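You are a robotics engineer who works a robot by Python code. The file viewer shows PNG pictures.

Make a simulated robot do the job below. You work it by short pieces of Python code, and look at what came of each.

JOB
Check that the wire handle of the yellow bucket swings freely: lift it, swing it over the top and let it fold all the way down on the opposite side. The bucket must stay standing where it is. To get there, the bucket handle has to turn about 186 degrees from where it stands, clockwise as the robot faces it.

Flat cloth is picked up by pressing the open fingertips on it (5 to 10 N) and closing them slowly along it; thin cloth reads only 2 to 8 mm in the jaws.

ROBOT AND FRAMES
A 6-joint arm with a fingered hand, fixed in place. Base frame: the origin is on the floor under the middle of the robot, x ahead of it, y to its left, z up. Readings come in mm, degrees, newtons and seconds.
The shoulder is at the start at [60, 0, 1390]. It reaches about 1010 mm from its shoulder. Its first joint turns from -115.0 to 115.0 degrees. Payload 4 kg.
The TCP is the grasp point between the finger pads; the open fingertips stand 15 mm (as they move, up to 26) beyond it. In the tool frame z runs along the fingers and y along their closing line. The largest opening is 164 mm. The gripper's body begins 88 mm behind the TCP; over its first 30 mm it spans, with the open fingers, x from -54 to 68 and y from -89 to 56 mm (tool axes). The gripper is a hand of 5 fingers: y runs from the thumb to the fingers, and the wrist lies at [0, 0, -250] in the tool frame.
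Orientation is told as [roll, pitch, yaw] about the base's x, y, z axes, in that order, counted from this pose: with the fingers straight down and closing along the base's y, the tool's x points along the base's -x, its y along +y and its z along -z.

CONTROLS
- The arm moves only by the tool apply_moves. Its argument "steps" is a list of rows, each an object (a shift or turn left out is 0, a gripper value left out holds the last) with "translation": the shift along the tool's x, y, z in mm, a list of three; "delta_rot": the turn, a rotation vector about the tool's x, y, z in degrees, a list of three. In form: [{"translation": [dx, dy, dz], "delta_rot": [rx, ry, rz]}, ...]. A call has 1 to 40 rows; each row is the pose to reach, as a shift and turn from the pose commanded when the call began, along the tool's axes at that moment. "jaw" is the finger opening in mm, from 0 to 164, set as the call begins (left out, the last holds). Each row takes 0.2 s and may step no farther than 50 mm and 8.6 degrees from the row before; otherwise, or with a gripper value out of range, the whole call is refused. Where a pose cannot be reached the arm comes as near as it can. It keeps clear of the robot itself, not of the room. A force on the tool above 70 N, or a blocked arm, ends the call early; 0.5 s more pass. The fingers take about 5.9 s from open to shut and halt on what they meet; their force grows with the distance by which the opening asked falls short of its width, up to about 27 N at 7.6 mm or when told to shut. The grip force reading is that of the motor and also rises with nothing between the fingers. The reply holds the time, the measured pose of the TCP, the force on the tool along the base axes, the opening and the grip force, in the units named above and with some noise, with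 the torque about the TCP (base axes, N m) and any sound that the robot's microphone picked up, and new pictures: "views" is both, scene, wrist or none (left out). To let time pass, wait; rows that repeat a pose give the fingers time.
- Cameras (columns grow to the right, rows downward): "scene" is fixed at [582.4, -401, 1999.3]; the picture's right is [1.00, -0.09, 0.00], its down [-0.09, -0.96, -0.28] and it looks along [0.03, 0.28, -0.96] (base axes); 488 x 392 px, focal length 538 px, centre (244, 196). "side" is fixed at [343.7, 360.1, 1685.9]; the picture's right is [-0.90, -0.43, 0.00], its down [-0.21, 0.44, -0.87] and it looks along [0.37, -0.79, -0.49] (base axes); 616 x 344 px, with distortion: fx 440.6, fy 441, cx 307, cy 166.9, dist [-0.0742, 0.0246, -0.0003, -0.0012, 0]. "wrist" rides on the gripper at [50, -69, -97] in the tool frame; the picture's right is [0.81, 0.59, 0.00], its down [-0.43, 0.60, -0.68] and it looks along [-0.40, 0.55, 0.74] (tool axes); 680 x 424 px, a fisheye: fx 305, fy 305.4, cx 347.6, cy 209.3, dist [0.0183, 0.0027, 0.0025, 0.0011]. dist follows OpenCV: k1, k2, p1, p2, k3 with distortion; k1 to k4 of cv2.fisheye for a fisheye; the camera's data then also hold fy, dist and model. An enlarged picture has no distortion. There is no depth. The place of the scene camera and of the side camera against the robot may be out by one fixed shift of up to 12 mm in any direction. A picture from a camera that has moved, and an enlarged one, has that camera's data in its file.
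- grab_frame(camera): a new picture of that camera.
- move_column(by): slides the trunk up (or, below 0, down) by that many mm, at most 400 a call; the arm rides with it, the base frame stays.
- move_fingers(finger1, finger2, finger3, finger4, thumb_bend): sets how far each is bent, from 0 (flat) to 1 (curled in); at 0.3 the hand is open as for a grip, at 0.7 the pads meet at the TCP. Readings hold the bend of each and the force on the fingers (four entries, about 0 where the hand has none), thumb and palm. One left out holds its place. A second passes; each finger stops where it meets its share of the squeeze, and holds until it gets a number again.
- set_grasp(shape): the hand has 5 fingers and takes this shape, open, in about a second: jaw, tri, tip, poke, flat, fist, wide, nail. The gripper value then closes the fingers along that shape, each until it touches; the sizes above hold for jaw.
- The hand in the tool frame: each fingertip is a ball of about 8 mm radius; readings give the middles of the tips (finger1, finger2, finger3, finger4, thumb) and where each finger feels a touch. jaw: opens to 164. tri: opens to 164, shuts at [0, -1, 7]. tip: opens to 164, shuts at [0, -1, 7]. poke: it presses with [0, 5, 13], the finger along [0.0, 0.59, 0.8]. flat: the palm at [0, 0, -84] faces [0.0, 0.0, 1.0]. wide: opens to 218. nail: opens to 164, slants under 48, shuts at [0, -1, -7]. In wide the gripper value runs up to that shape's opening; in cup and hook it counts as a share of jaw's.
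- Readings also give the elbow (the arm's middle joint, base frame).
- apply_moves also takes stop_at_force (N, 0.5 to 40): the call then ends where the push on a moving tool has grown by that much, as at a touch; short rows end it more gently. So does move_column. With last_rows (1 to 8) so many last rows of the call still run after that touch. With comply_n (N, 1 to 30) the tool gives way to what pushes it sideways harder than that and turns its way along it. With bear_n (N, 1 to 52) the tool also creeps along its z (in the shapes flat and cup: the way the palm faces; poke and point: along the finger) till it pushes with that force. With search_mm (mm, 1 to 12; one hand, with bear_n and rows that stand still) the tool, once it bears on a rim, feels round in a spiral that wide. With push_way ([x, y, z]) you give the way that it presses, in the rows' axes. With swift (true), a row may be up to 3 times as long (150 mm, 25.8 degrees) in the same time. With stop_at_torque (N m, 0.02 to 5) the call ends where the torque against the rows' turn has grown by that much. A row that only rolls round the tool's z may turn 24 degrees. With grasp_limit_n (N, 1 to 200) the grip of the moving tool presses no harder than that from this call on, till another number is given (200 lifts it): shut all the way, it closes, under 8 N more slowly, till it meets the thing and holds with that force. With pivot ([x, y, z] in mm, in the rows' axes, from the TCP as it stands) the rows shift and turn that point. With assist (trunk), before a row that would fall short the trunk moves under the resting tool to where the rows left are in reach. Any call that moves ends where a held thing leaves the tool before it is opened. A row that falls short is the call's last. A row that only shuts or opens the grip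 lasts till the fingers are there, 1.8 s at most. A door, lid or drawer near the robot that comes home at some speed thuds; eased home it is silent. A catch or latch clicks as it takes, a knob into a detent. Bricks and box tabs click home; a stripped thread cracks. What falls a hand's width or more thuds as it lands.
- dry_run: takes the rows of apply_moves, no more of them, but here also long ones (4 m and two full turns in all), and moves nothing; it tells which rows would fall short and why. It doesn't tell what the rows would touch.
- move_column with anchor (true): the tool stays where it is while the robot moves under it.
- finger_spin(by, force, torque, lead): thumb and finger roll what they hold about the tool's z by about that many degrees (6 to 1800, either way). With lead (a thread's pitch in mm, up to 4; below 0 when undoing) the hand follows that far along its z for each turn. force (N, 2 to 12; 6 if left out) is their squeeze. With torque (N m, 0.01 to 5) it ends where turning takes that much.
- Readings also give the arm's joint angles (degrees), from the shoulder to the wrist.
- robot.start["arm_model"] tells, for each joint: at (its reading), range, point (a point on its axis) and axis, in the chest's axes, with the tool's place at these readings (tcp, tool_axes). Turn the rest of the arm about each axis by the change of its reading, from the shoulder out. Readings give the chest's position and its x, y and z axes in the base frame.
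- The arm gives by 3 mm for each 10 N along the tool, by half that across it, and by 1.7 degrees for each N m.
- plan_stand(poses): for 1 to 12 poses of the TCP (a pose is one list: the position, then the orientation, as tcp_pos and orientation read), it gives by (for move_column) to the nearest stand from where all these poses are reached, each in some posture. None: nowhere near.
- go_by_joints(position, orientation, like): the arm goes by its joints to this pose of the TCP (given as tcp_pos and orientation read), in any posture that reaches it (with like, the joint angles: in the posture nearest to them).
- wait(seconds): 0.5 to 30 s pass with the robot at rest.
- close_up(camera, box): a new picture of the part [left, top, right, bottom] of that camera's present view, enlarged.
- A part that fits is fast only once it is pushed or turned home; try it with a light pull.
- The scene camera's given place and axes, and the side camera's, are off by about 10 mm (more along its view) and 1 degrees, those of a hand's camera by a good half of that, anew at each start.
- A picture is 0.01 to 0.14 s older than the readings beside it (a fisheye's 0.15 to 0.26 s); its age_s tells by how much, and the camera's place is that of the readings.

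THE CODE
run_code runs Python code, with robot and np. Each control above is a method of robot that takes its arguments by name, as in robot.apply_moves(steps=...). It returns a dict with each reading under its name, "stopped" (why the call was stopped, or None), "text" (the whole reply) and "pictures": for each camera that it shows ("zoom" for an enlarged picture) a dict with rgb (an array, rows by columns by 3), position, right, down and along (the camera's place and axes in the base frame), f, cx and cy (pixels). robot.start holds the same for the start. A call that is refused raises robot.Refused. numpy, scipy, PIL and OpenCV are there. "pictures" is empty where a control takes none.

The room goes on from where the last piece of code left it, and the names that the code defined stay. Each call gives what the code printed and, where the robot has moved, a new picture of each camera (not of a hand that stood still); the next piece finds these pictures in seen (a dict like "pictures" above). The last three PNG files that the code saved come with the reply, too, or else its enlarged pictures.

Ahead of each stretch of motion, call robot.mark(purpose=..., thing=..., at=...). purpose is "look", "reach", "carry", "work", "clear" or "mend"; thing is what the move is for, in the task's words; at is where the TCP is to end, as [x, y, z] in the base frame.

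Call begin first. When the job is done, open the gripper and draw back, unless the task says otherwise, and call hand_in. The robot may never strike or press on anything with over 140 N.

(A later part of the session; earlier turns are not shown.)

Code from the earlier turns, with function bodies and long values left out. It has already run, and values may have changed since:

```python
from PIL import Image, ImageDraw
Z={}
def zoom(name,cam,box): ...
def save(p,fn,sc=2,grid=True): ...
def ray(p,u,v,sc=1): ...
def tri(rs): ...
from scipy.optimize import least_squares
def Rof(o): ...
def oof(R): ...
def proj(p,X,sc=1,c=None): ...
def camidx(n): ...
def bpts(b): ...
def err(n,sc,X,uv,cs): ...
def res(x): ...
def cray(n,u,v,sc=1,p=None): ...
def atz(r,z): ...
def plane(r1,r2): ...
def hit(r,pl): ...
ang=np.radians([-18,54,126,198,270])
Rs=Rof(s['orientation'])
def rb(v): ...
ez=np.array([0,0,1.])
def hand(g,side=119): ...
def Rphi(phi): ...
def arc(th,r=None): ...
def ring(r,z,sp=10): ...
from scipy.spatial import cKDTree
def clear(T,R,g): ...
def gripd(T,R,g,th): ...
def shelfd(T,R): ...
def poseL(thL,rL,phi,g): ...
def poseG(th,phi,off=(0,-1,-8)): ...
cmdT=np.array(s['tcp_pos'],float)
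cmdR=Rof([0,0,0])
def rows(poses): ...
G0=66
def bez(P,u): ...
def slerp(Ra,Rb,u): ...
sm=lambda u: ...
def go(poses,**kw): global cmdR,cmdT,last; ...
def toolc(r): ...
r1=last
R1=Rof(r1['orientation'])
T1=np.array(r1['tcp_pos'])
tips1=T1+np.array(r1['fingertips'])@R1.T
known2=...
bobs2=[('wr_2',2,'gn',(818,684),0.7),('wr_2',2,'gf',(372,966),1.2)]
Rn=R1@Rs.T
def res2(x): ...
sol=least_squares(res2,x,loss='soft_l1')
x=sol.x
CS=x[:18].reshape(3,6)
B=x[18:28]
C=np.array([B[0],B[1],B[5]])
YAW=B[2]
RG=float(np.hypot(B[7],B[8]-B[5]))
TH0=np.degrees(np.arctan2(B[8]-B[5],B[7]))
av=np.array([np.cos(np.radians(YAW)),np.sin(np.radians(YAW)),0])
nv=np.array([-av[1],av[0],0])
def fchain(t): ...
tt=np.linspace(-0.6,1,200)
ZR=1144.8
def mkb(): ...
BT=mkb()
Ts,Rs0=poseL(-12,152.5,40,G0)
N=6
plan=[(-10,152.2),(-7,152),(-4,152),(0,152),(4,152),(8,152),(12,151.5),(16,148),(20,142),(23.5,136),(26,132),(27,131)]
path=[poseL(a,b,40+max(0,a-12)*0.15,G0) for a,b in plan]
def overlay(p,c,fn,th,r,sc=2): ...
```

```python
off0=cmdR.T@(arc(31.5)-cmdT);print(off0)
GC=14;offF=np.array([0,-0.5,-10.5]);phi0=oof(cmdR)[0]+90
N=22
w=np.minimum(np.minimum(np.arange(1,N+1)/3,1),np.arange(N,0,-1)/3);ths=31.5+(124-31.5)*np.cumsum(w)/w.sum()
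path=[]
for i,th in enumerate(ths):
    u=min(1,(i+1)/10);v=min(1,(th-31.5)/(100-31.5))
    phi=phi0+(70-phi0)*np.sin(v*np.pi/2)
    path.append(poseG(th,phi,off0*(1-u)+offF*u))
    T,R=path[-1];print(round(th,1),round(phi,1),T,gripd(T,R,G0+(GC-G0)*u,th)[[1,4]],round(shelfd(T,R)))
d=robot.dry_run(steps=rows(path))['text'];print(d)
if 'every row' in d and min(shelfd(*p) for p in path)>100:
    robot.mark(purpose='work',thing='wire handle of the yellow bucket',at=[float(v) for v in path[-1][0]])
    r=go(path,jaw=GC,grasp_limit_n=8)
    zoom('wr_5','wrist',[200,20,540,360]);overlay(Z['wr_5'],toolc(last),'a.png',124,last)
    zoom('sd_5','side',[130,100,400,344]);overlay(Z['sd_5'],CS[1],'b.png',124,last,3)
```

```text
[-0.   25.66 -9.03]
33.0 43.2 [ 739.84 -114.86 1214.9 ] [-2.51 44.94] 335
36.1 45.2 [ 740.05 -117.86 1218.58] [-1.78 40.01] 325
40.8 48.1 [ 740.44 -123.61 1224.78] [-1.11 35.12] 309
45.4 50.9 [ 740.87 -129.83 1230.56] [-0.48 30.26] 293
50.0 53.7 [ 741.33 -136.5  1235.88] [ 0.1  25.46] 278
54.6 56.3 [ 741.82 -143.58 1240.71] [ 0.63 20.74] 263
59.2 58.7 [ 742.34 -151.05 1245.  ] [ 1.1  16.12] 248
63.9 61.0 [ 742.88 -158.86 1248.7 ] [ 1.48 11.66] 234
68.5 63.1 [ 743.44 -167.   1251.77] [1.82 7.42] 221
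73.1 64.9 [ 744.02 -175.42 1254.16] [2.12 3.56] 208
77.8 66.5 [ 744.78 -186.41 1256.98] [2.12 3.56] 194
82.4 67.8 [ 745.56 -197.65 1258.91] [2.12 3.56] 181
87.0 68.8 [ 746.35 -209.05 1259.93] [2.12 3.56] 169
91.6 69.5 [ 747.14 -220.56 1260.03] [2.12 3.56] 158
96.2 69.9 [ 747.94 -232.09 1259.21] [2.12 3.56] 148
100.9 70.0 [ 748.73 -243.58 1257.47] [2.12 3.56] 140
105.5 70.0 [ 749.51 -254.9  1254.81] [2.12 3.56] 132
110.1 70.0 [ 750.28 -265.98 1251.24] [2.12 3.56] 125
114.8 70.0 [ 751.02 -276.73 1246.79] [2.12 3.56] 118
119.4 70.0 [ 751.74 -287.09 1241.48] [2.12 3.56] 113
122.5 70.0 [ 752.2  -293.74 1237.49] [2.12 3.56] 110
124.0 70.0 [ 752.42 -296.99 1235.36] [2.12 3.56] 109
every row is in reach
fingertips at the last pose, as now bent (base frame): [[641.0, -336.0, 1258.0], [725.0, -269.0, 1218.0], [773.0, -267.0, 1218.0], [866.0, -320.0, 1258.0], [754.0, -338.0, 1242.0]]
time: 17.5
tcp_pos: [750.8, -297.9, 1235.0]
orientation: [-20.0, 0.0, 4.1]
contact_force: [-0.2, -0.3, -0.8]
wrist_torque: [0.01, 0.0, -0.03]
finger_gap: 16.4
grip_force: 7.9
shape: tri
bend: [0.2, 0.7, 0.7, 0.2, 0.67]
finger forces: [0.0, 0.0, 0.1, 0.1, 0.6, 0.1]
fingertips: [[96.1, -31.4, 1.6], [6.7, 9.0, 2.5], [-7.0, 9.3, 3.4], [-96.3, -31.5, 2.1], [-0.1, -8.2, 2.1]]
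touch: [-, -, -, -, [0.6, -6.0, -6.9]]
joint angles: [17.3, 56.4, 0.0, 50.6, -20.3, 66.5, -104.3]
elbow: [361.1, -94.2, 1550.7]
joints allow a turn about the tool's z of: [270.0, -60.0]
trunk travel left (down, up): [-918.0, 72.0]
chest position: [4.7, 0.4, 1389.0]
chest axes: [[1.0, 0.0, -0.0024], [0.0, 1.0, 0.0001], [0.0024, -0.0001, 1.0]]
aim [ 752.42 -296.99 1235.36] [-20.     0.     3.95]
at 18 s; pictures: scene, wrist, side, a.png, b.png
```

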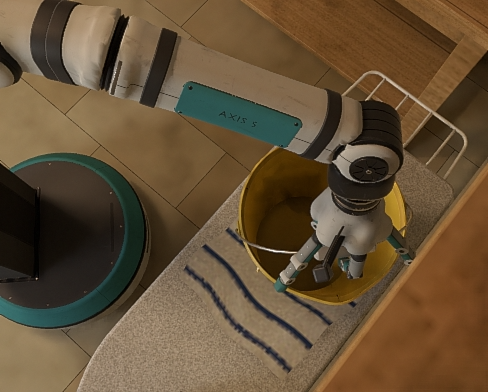

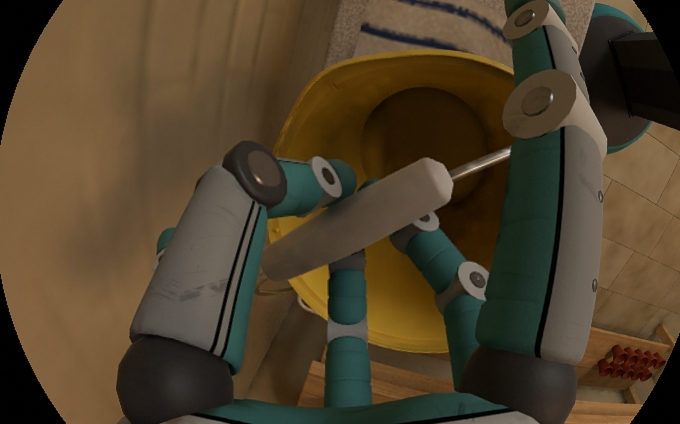

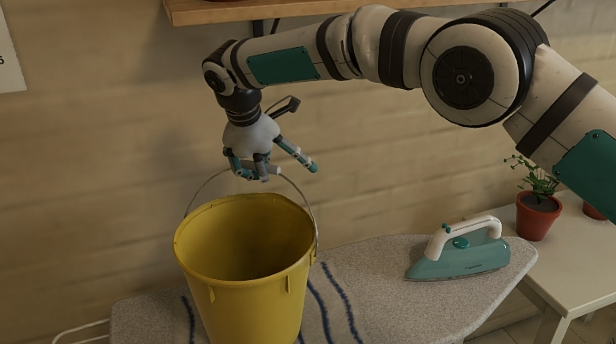

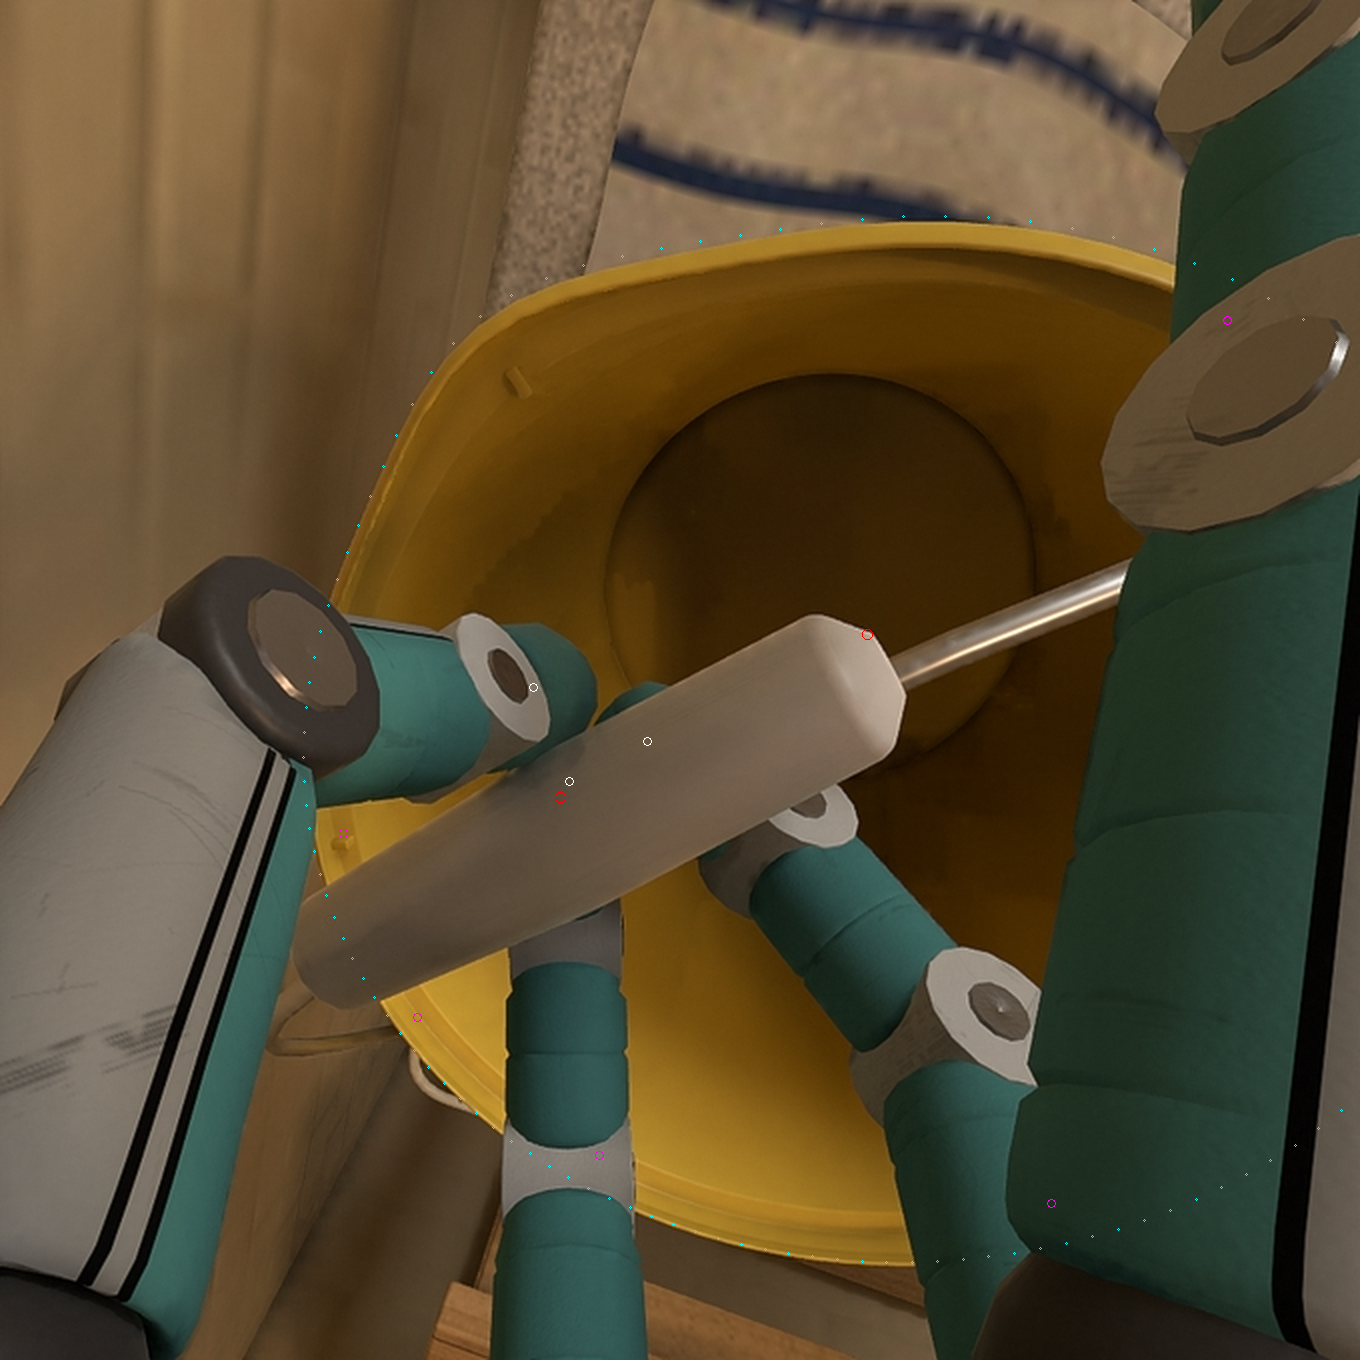

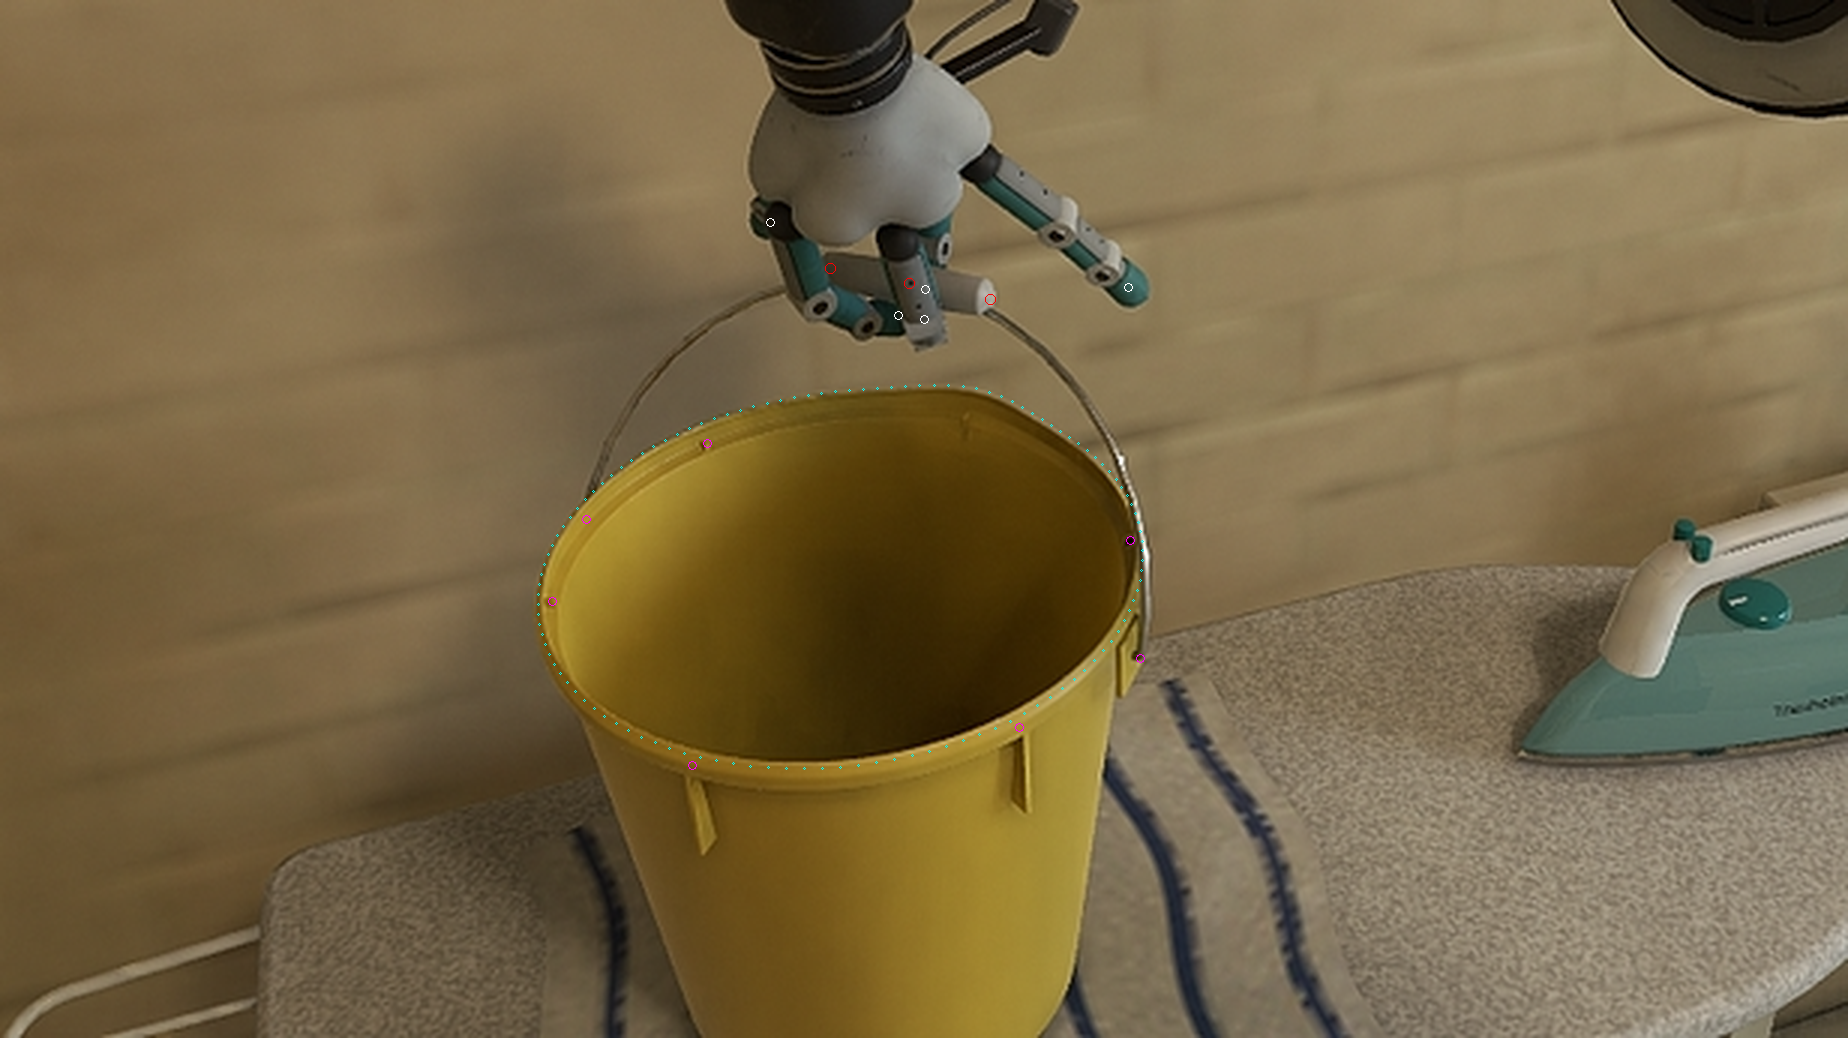

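```python
offA=cmdR.T@(arc(122.3)-cmdT);print(offA)
offB=np.array([0,0.5,-15.]);ft=np.array(last['fingertips'])
N=12
w=np.minimum(np.minimum(np.arange(1,N+1)/2,1),np.arange(N,0,-1)/5);ths=122.3+(159.5-122.3)*np.cumsum(w)/w.sum()
path=[]
for th in ths:
    u=(th-122.3)/(159.5-122.3)
    path.append(poseG(th,70+7*u*u,offA*(1-u)+offB*u));T,R=path[-1]
    print(round(th,1),T,BT.query(T+ft@R.T)[0]-8.5,round(shelfd(T,R)))
for g in (10,20,30,40,50):print(g,clear(T,R,g),[gripd(T,R,g,t).min().round(1) for t in (160,163,166,169,172,175)])
d=robot.dry_run(steps=rows(path))['text'];print(d)
if 'every row' in d and min(shelfd(*p) for p in path)>98:
    robot.mark(purpose='work',thing='wire handle of the yellow bucket',at=[float(v) for v in path[-1][0]])
    r=go(path)
    zoom('wr_6','wrist',[200,20,540,360]);overlay(Z['wr_6'],toolc(last),'a.png',159.5,last)
    zoom('sd_6','side',[150,130,350,290]);overlay(Z['sd_6'],CS[1],'b.png',159.5,last,2)
```

```text
[  0.     2.07 -13.93]
124.3 [ 752.7  -301.04 1232.57] [89.2  92.57 91.72 88.84 91.19] 107
128.2 [ 753.24 -308.84 1226.55] [84.64 83.6  82.74 84.31 82.24] 105
132.1 [ 753.75 -316.18 1220.  ] [80.02 74.45 73.59 79.72 73.16] 103
136.0 [ 754.22 -323.04 1212.92] [75.45 65.12 64.25 75.19 63.96] 102
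139.9 [ 754.66 -329.37 1205.36] [70.64 55.63 54.78 70.4  54.65] 103
143.8 [ 755.06 -335.15 1197.36] [65.97 46.05 45.2  65.78 45.24] 104
147.8 [ 755.41 -340.34 1188.95] [61.69 36.4  35.57 61.56 35.76] 106
151.7 [ 755.73 -344.91 1180.18] [57.98 26.78 25.99 57.92 26.25] 110
154.8 [ 755.95 -348.12 1172.93] [55.54 19.17 18.41 55.54 18.67] 113
157.2 [ 756.1  -350.25 1167.37] [54.1  13.63 12.92 54.14 13.06] 116
158.7 [ 756.19 -351.53 1163.61] [53.34 10.09  9.43 53.41  9.41] 118
159.5 [ 756.23 -352.13 1161.71] [53.02  8.4   7.78 53.11  7.63] 119
10 [66.96  6.65  6.65 66.96  7.45] [np.float64(2.4), np.float64(-2.3), np.float64(-6.4), np.float64(-6.9), np.float64(-3.4), np.float64(2.2)]
20 [66.96  8.56  8.56 66.96  9.98] [np.float64(5.7), np.float64(1.1), np.float64(-2.4), np.float64(-3.1), np.float64(-0.7), np.float64(3.8)]
30 [66.96 10.71 10.71 66.96 13.56] [np.float64(8.9), np.float64(4.6), np.float64(1.6), np.float64(0.9), np.float64(2.5), np.float64(6.2)]
40 [66.96 12.94 12.94 66.96 17.75] [np.float64(12.0), np.float64(8.1), np.float64(5.6), np.float64(4.9), np.float64(6.2), np.float64(9.2)]
50 [66.96 15.19 15.19 66.96 22.29] [np.float64(15.1), np.float64(11.7), np.float64(9.5), np.float64(8.9), np.float64(10.0), np.float64(12.5)]
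every row is in reach
fingertips at the last pose, as now bent (base frame): [[662.0, -390.0, 1166.0], [748.0, -345.0, 1156.0], [762.0, -344.0, 1156.0], [853.0, -376.0, 1166.0], [756.0, -361.0, 1161.0]]
time: 19.1
tcp_pos: [755.3, -336.7, 1196.6]
orientation: [-17.5, 0.1, 4.0]
contact_force: [-0.1, -0.6, -0.3]
wrist_torque: [0.03, 0.0, -0.01]
finger_gap: 13.8
grip_force: 0.0
shape: tri
bend: [0.09, 0.67, 0.67, 0.08, 0.67]
finger forces: [0.0, 0.0, 0.2, 0.1, 0.2, 0.0]
fingertips: [[108.9, -36.0, -7.6], [9.3, 12.5, 7.1], [-8.9, 12.1, 6.0], [-109.5, -35.4, -8.0], [0.4, -15.1, 7.1]]
joint angles: [20.8, 64.0, 0.0, 42.0, -17.2, 67.4, -109.2]
elbow: [372.3, -117.4, 1511.4]
joints allow a turn about the tool's z of: [280.0, -60.0]
trunk travel left (down, up): [-918.0, 72.0]
chest position: [4.8, -0.1, 1388.9]
chest axes: [[1.0, 0.0, -0.0025], [0.0, 1.0, 0.0005], [0.0025, -0.0005, 1.0]]
stopped in row 7: the held thing left the tool; the commanded pose is now the measured one
aim [ 756.23 -352.13 1161.71] [-13.     0.     3.95]
at 19 s; pictures: scene, wrist, side, a.png, b.png
```

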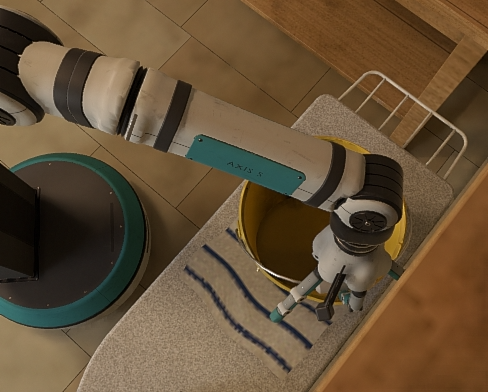

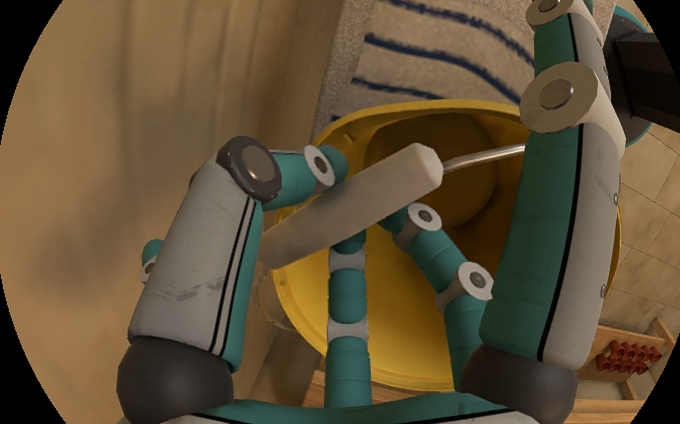

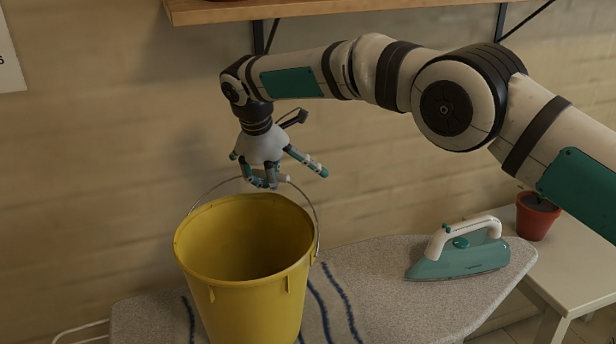

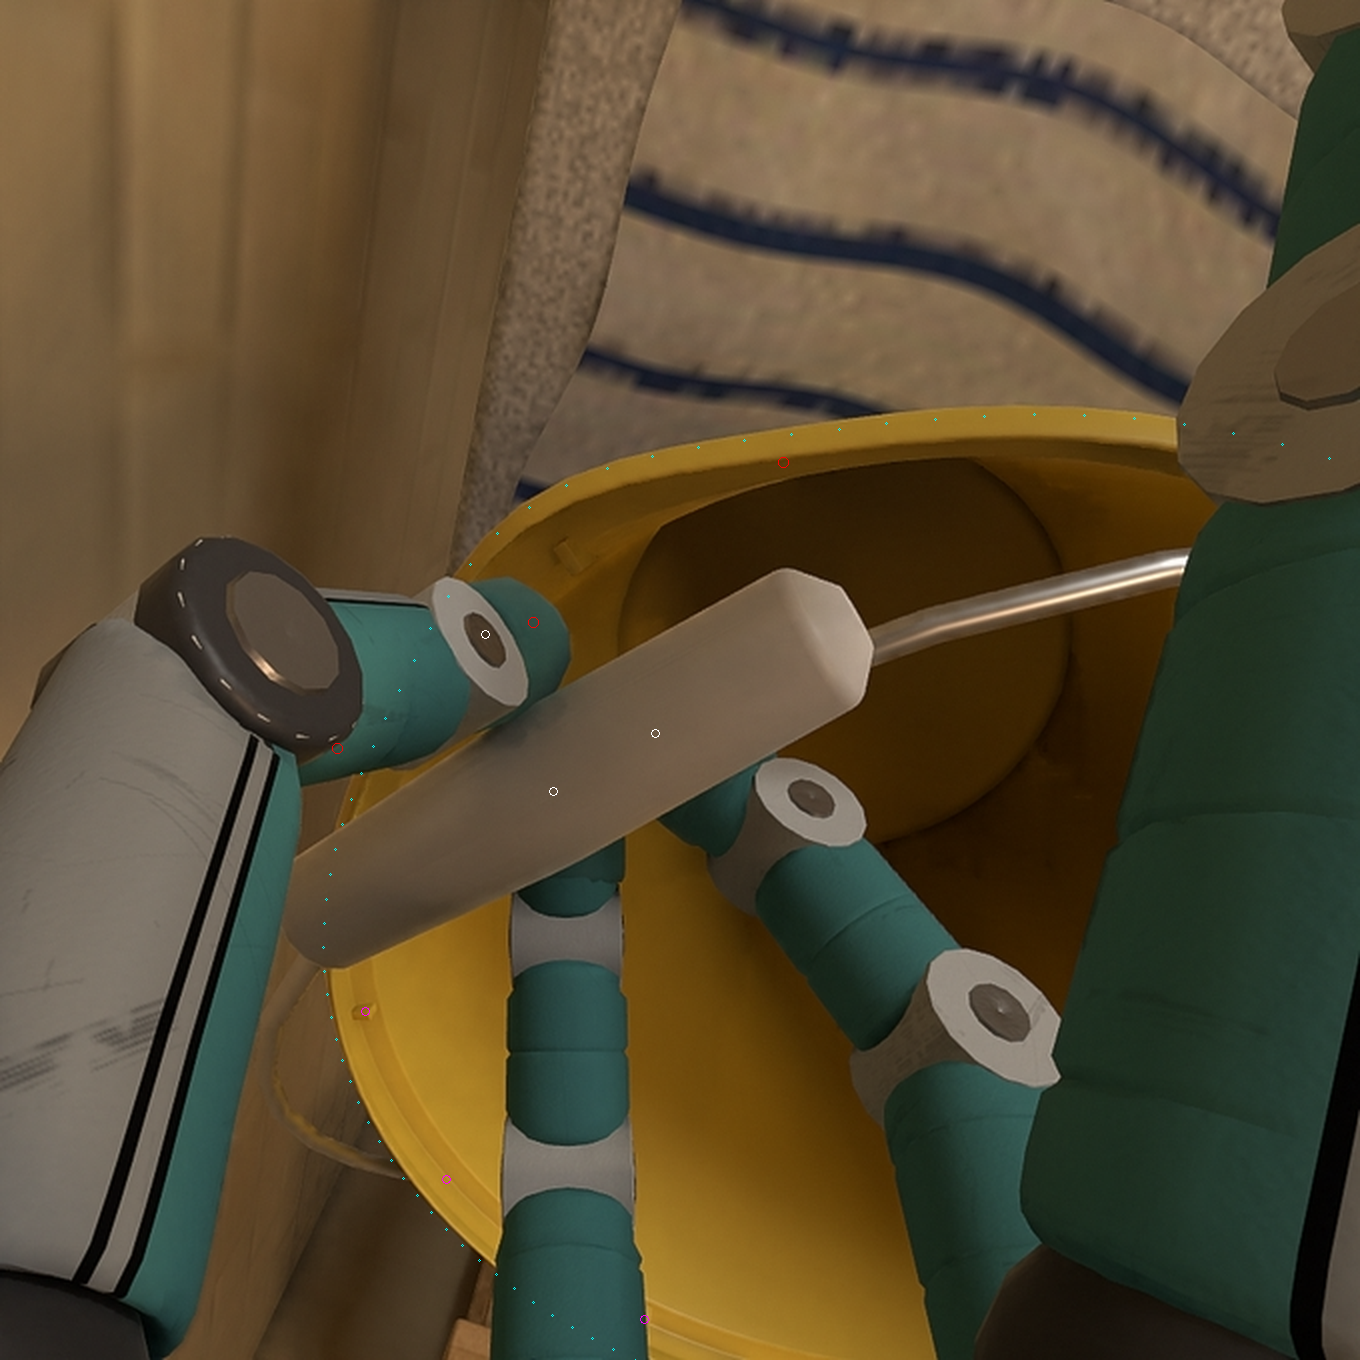

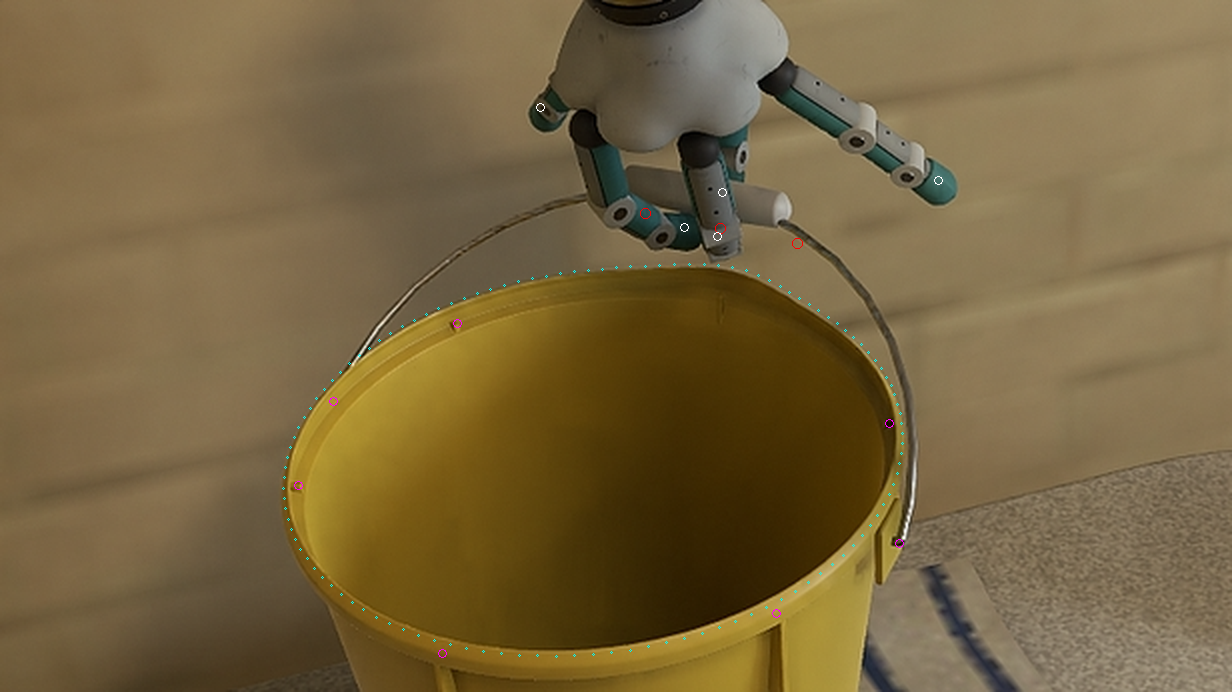

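```python
ft=np.array(last['fingertips'])
so=least_squares(lambda t:proj(Z['wr_6'],arc(t[0])-42*av,2,toolc(last))[0]-[822,636],[147]);thn=so.x[0]
offA=cmdR.T@(arc(thn)-cmdT);print(thn,so.fun,offA)
offB=np.array([0,-1.3,-8.5]);N=7;THE=162.5
path=[]
for i in range(1,N+1):
    u=sm(i/N);th=thn+(THE-thn)*u
    path.append(poseG(th,72.5+5*u,offA*(1-u)+offB*u));T,R=path[-1]
    print(round(th,1),T,BT.query(T+ft@R.T)[0]-8.5,round(shelfd(T,R)))
robot.mark(purpose='work',thing='wire handle of the yellow bucket',at=[float(v) for v in path[-1][0]])
r=go(path)
zoom('wr_7','wrist',[200,20,540,360]);overlay(Z['wr_7'],toolc(last),'a.png',THE,last)
zoom('sd_7','side',[150,130,350,290]);overlay(Z['sd_7'],CS[1],'b.png',THE,last,2)
```

```text
146.74502348389254 [ 33.17 -15.71] [ 0.15  0.3  -8.74]
147.6 [ 755.38 -337.76 1194.72] [78.14 38.63 39.58 78.26 38.19] 104
149.9 [ 755.54 -340.37 1189.81] [75.48 33.36 34.3  75.59 32.99] 105
152.9 [ 755.73 -343.62 1182.91] [72.1  26.25 27.14 72.15 25.96] 107
156.3 [ 755.92 -346.74 1175.2 ] [68.78 18.75 19.58 68.79 18.52] 111
159.4 [ 756.06 -349.21 1167.97] [66.16 12.46 13.12 66.12 12.16] 115
161.6 [ 756.14 -350.76 1162.59] [64.53  8.58  9.04 64.46  7.78] 118
162.5 [ 756.17 -351.31 1160.48] [63.96  7.36  7.72 63.87  5.99] 120
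time: 21.3
tcp_pos: [754.4, -351.5, 1159.4]
orientation: [-12.7, -0.2, 4.1]
contact_force: [-0.2, -0.2, 0.5]
wrist_torque: [0.0, 0.02, -0.04]
finger_gap: 13.9
grip_force: 0.1
shape: tri
bend: [0.0, 0.66, 0.67, 0.0, 0.67]
finger forces: [0.1, 0.2, 0.1, 0.0, 0.7, 0.0]
fingertips: [[113.1, -35.7, -11.4], [9.3, 12.5, 7.1], [-8.9, 12.1, 6.0], [-112.2, -36.8, -11.6], [0.4, -15.1, 7.1]]
touch: [-, -, -, -, [0.6, -10.3, 0.4]]
joint angles: [23.3, 71.3, 0.0, 32.9, -11.8, 70.1, -113.8]
elbow: [378.3, -138.2, 1466.2]
joints allow a turn about the tool's z of: [280.0, -50.0]
trunk travel left (down, up): [-918.0, 72.0]
chest position: [3.8, -1.0, 1389.6]
chest axes: [[1.0, -0.0001, -0.0023], [0.0001, 1.0, 0.0005], [0.0023, -0.0005, 1.0]]
aim [ 756.17 -351.31 1160.48] [-12.5    0.     3.95]
at 21 s; pictures: scene, wrist, side, a.png, b.png
```

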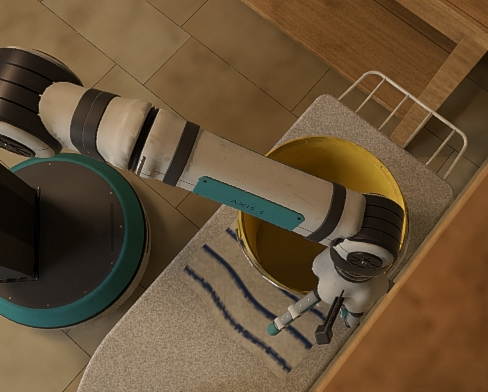

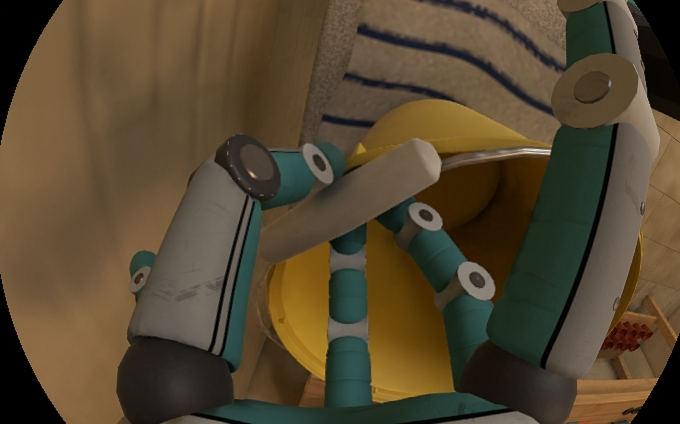

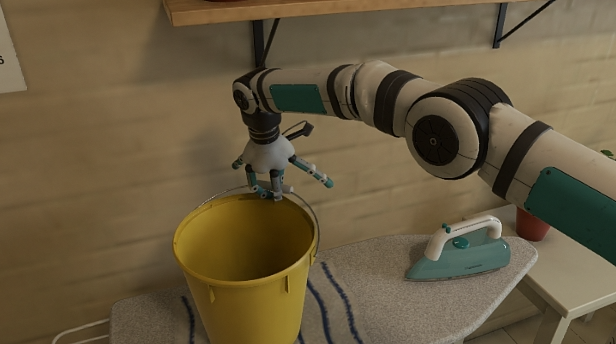

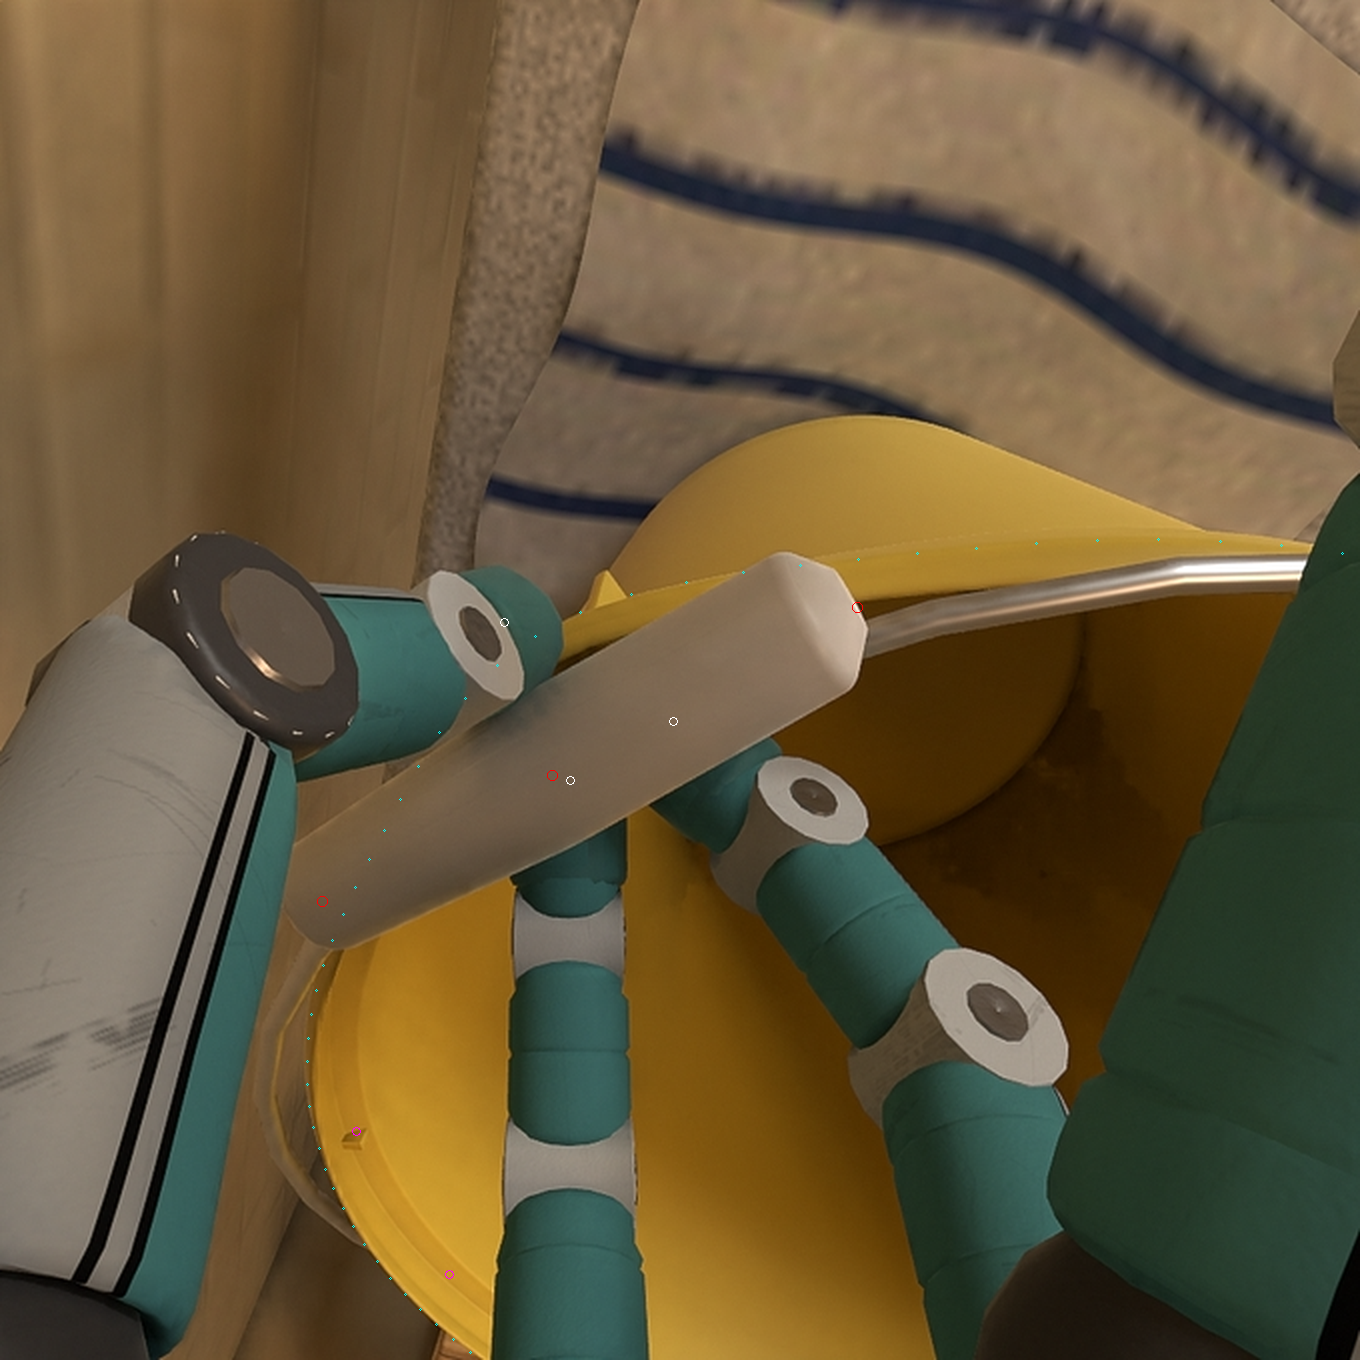

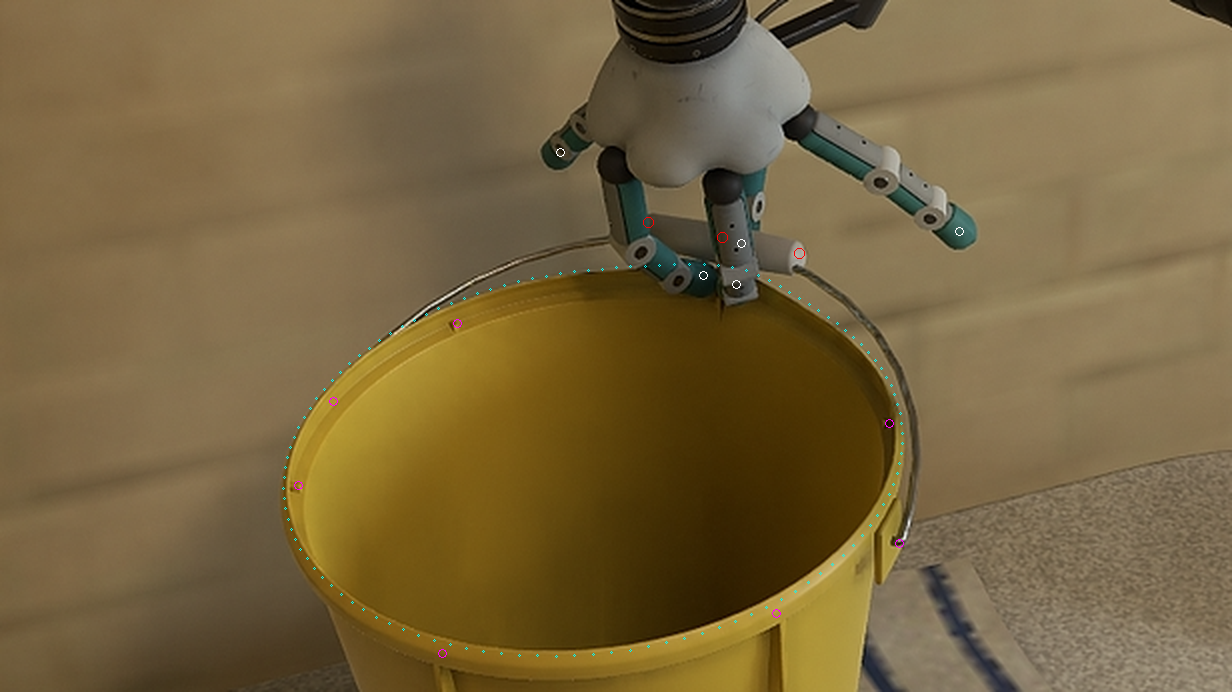

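```python
robot.mark(purpose='clear',thing='wire handle of the yellow bucket',at=[float(v) for v in cmdT])
r=go([(cmdT,cmdR)],jaw=50)
zoom('wr_8','wrist',[200,20,540,360]);overlay(Z['wr_8'],toolc(last),'a.png',183,last)
zoom('sd_8','side',[150,130,350,290]);overlay(Z['sd_8'],CS[1],'b.png',183,last,2)
```

```text
time: 22.3
tcp_pos: [754.5, -349.7, 1160.0]
orientation: [-12.8, -0.2, 4.1]
contact_force: [-0.3, 0.0, 0.3]
mean force: [-0.01, -0.36, -0.14]
wrist_torque: [-0.03, 0.01, 0.0]
finger_gap: 50.3
grip_force: 0.0
shape: tri
bend: [0.0, 0.58, 0.58, 0.0, 0.58]
finger forces: [0.0, 0.0, 0.0, 0.1, 0.0, 0.1]
fingertips: [[113.1, -35.7, -11.4], [19.2, 25.2, 5.4], [-18.9, 26.5, 5.7], [-112.2, -36.8, -11.6], [0.4, -33.0, 6.4]]
joint angles: [23.2, 70.7, 0.0, 33.9, -11.9, 69.6, -113.7]
elbow: [377.2, -134.9, 1469.0]
joints allow a turn about the tool's z of: [280.0, -50.0]
trunk travel left (down, up): [-918.0, 72.0]
chest position: [3.8, -0.8, 1389.6]
chest axes: [[1.0, 0.0, -0.0023], [0.0, 1.0, 0.0004], [0.0023, -0.0004, 1.0]]
aim [ 756.17 -351.31 1160.48] [-12.5    0.     3.95]
at 22 s; pictures: scene, wrist, side, a.png, b.png
```

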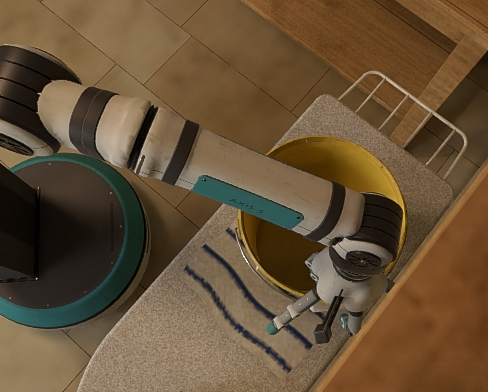

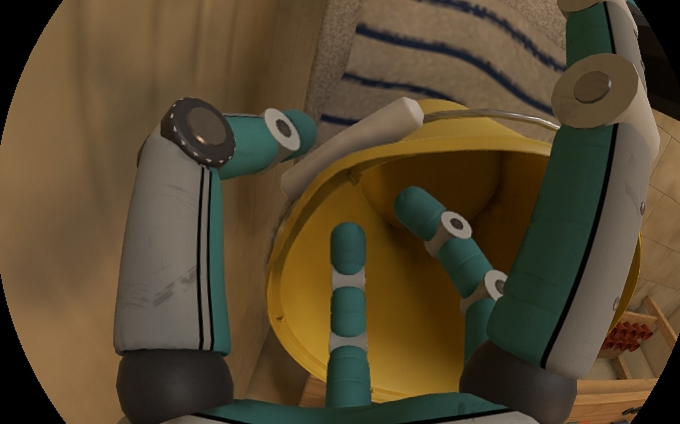

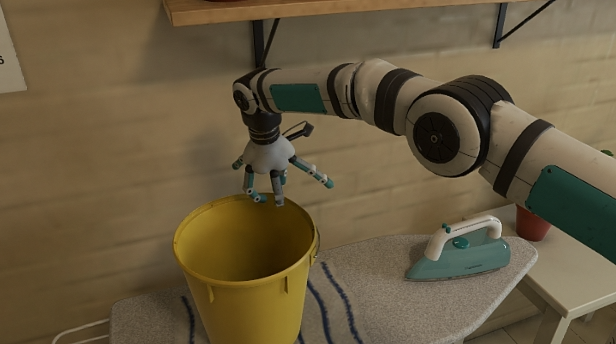

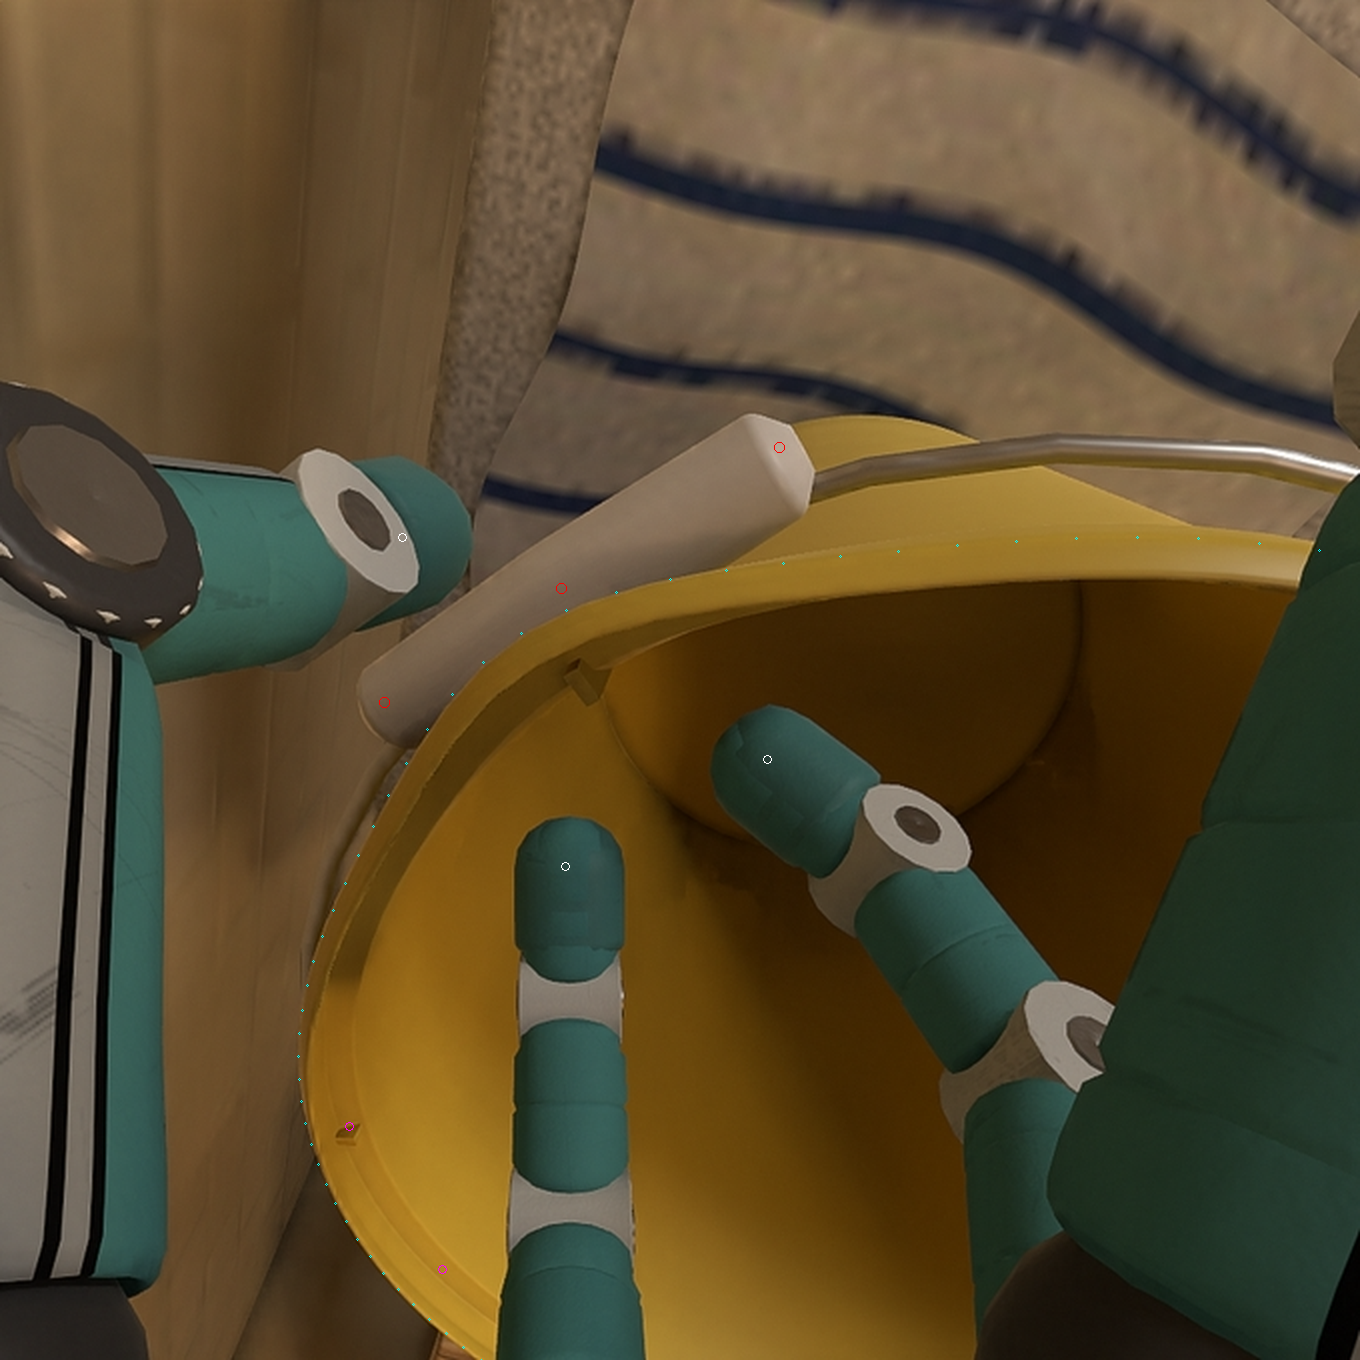

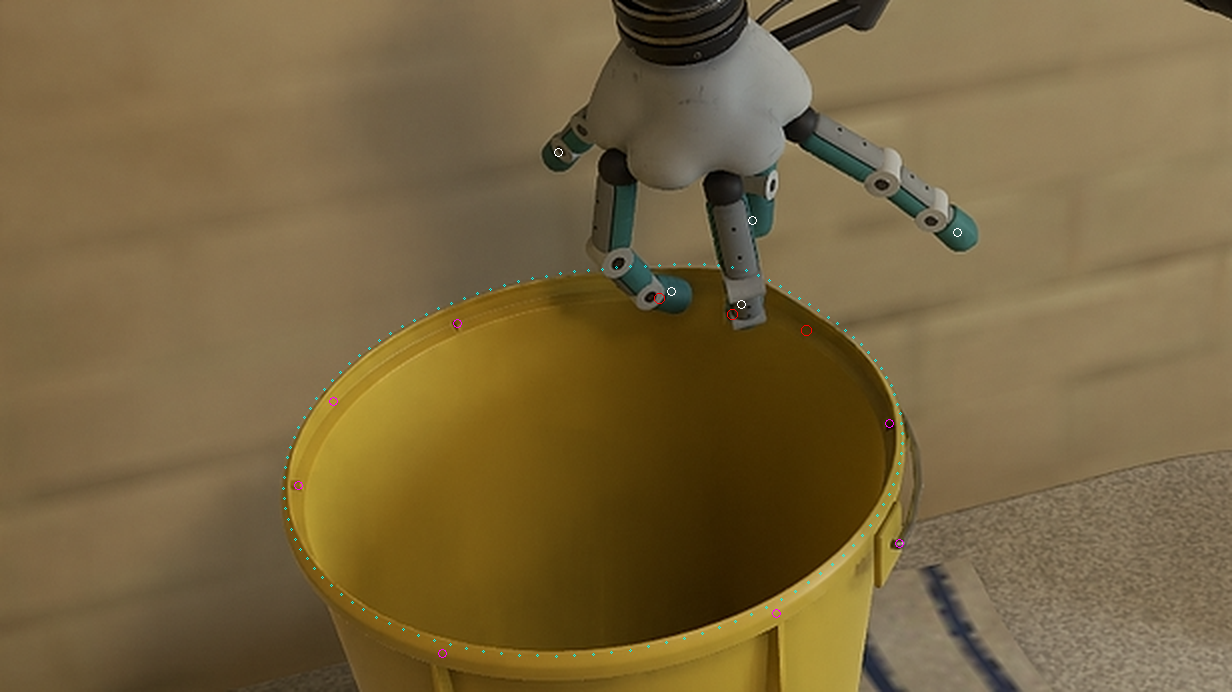

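```python
so=least_squares(lambda t:np.r_[proj(Z['wr_8'],arc(t[0])-42*av,2,toolc(last))[0]-[779,462],proj(Z['wr_8'],arc(t[0])+42*av,2,toolc(last))[0]-[385,708]],[180]);print('end angle',so.x,'turned',so.x-TH0,so.fun)
Te=np.array([560.,-270,1310]);N=14
path=[(bez([cmdT,cmdT+[-10,20,85],Te],sm(i/N)),cmdR) for i in range(1,N+1)]
cl=[clear(T,R,min(125,50+5.5*(i+2))).min() for i,(T,R) in enumerate(path)];sh=[shelfd(*p) for p in path]
print(np.array(cl),np.array(sh));d=robot.dry_run(steps=rows(path))['text'];print(d)
if 'every row' in d and min(sh)>100 and min(cl)>8 and so.x[0]>179:
    robot.mark(purpose='clear',thing='wire handle of the yellow bucket',at=[float(v) for v in Te])
    r=go(path,jaw=125)
    zoom('sc_9','scene',[215,115,425,325]);overlay(Z['sc_9'],CS[0],'a.png',183,last,3)
    zoom('sd_9','side',[150,175,340,344]);overlay(Z['sd_9'],CS[1],'b.png',183,last,2)
    zoom('wr_9','wrist',[150,30,430,330]);overlay(Z['wr_9'],toolc(last),'c.png',183,last)
```

```text
end angle [181.81] turned [184.28] [  1.62 -10.91  -6.01   1.84]
[ 19.14  22.93  29.04  38.14  49.38  61.06  71.87  82.61  95.41 111.38
 119.98 125.93 131.32 133.67] [117.59 111.65 103.35  94.71  88.71  89.05  98.3  115.98 139.32 164.85
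 189.01 209.28 223.12 228.19]
every row is in reach
fingertips at the last pose, as now bent (base frame): [[448.0, -310.0, 1328.0], [538.0, -247.0, 1298.0], [576.0, -244.0, 1298.0], [674.0, -295.0, 1328.0], [561.0, -303.0, 1311.0]]
at 22 s; pictures: scene, wrist, side
```

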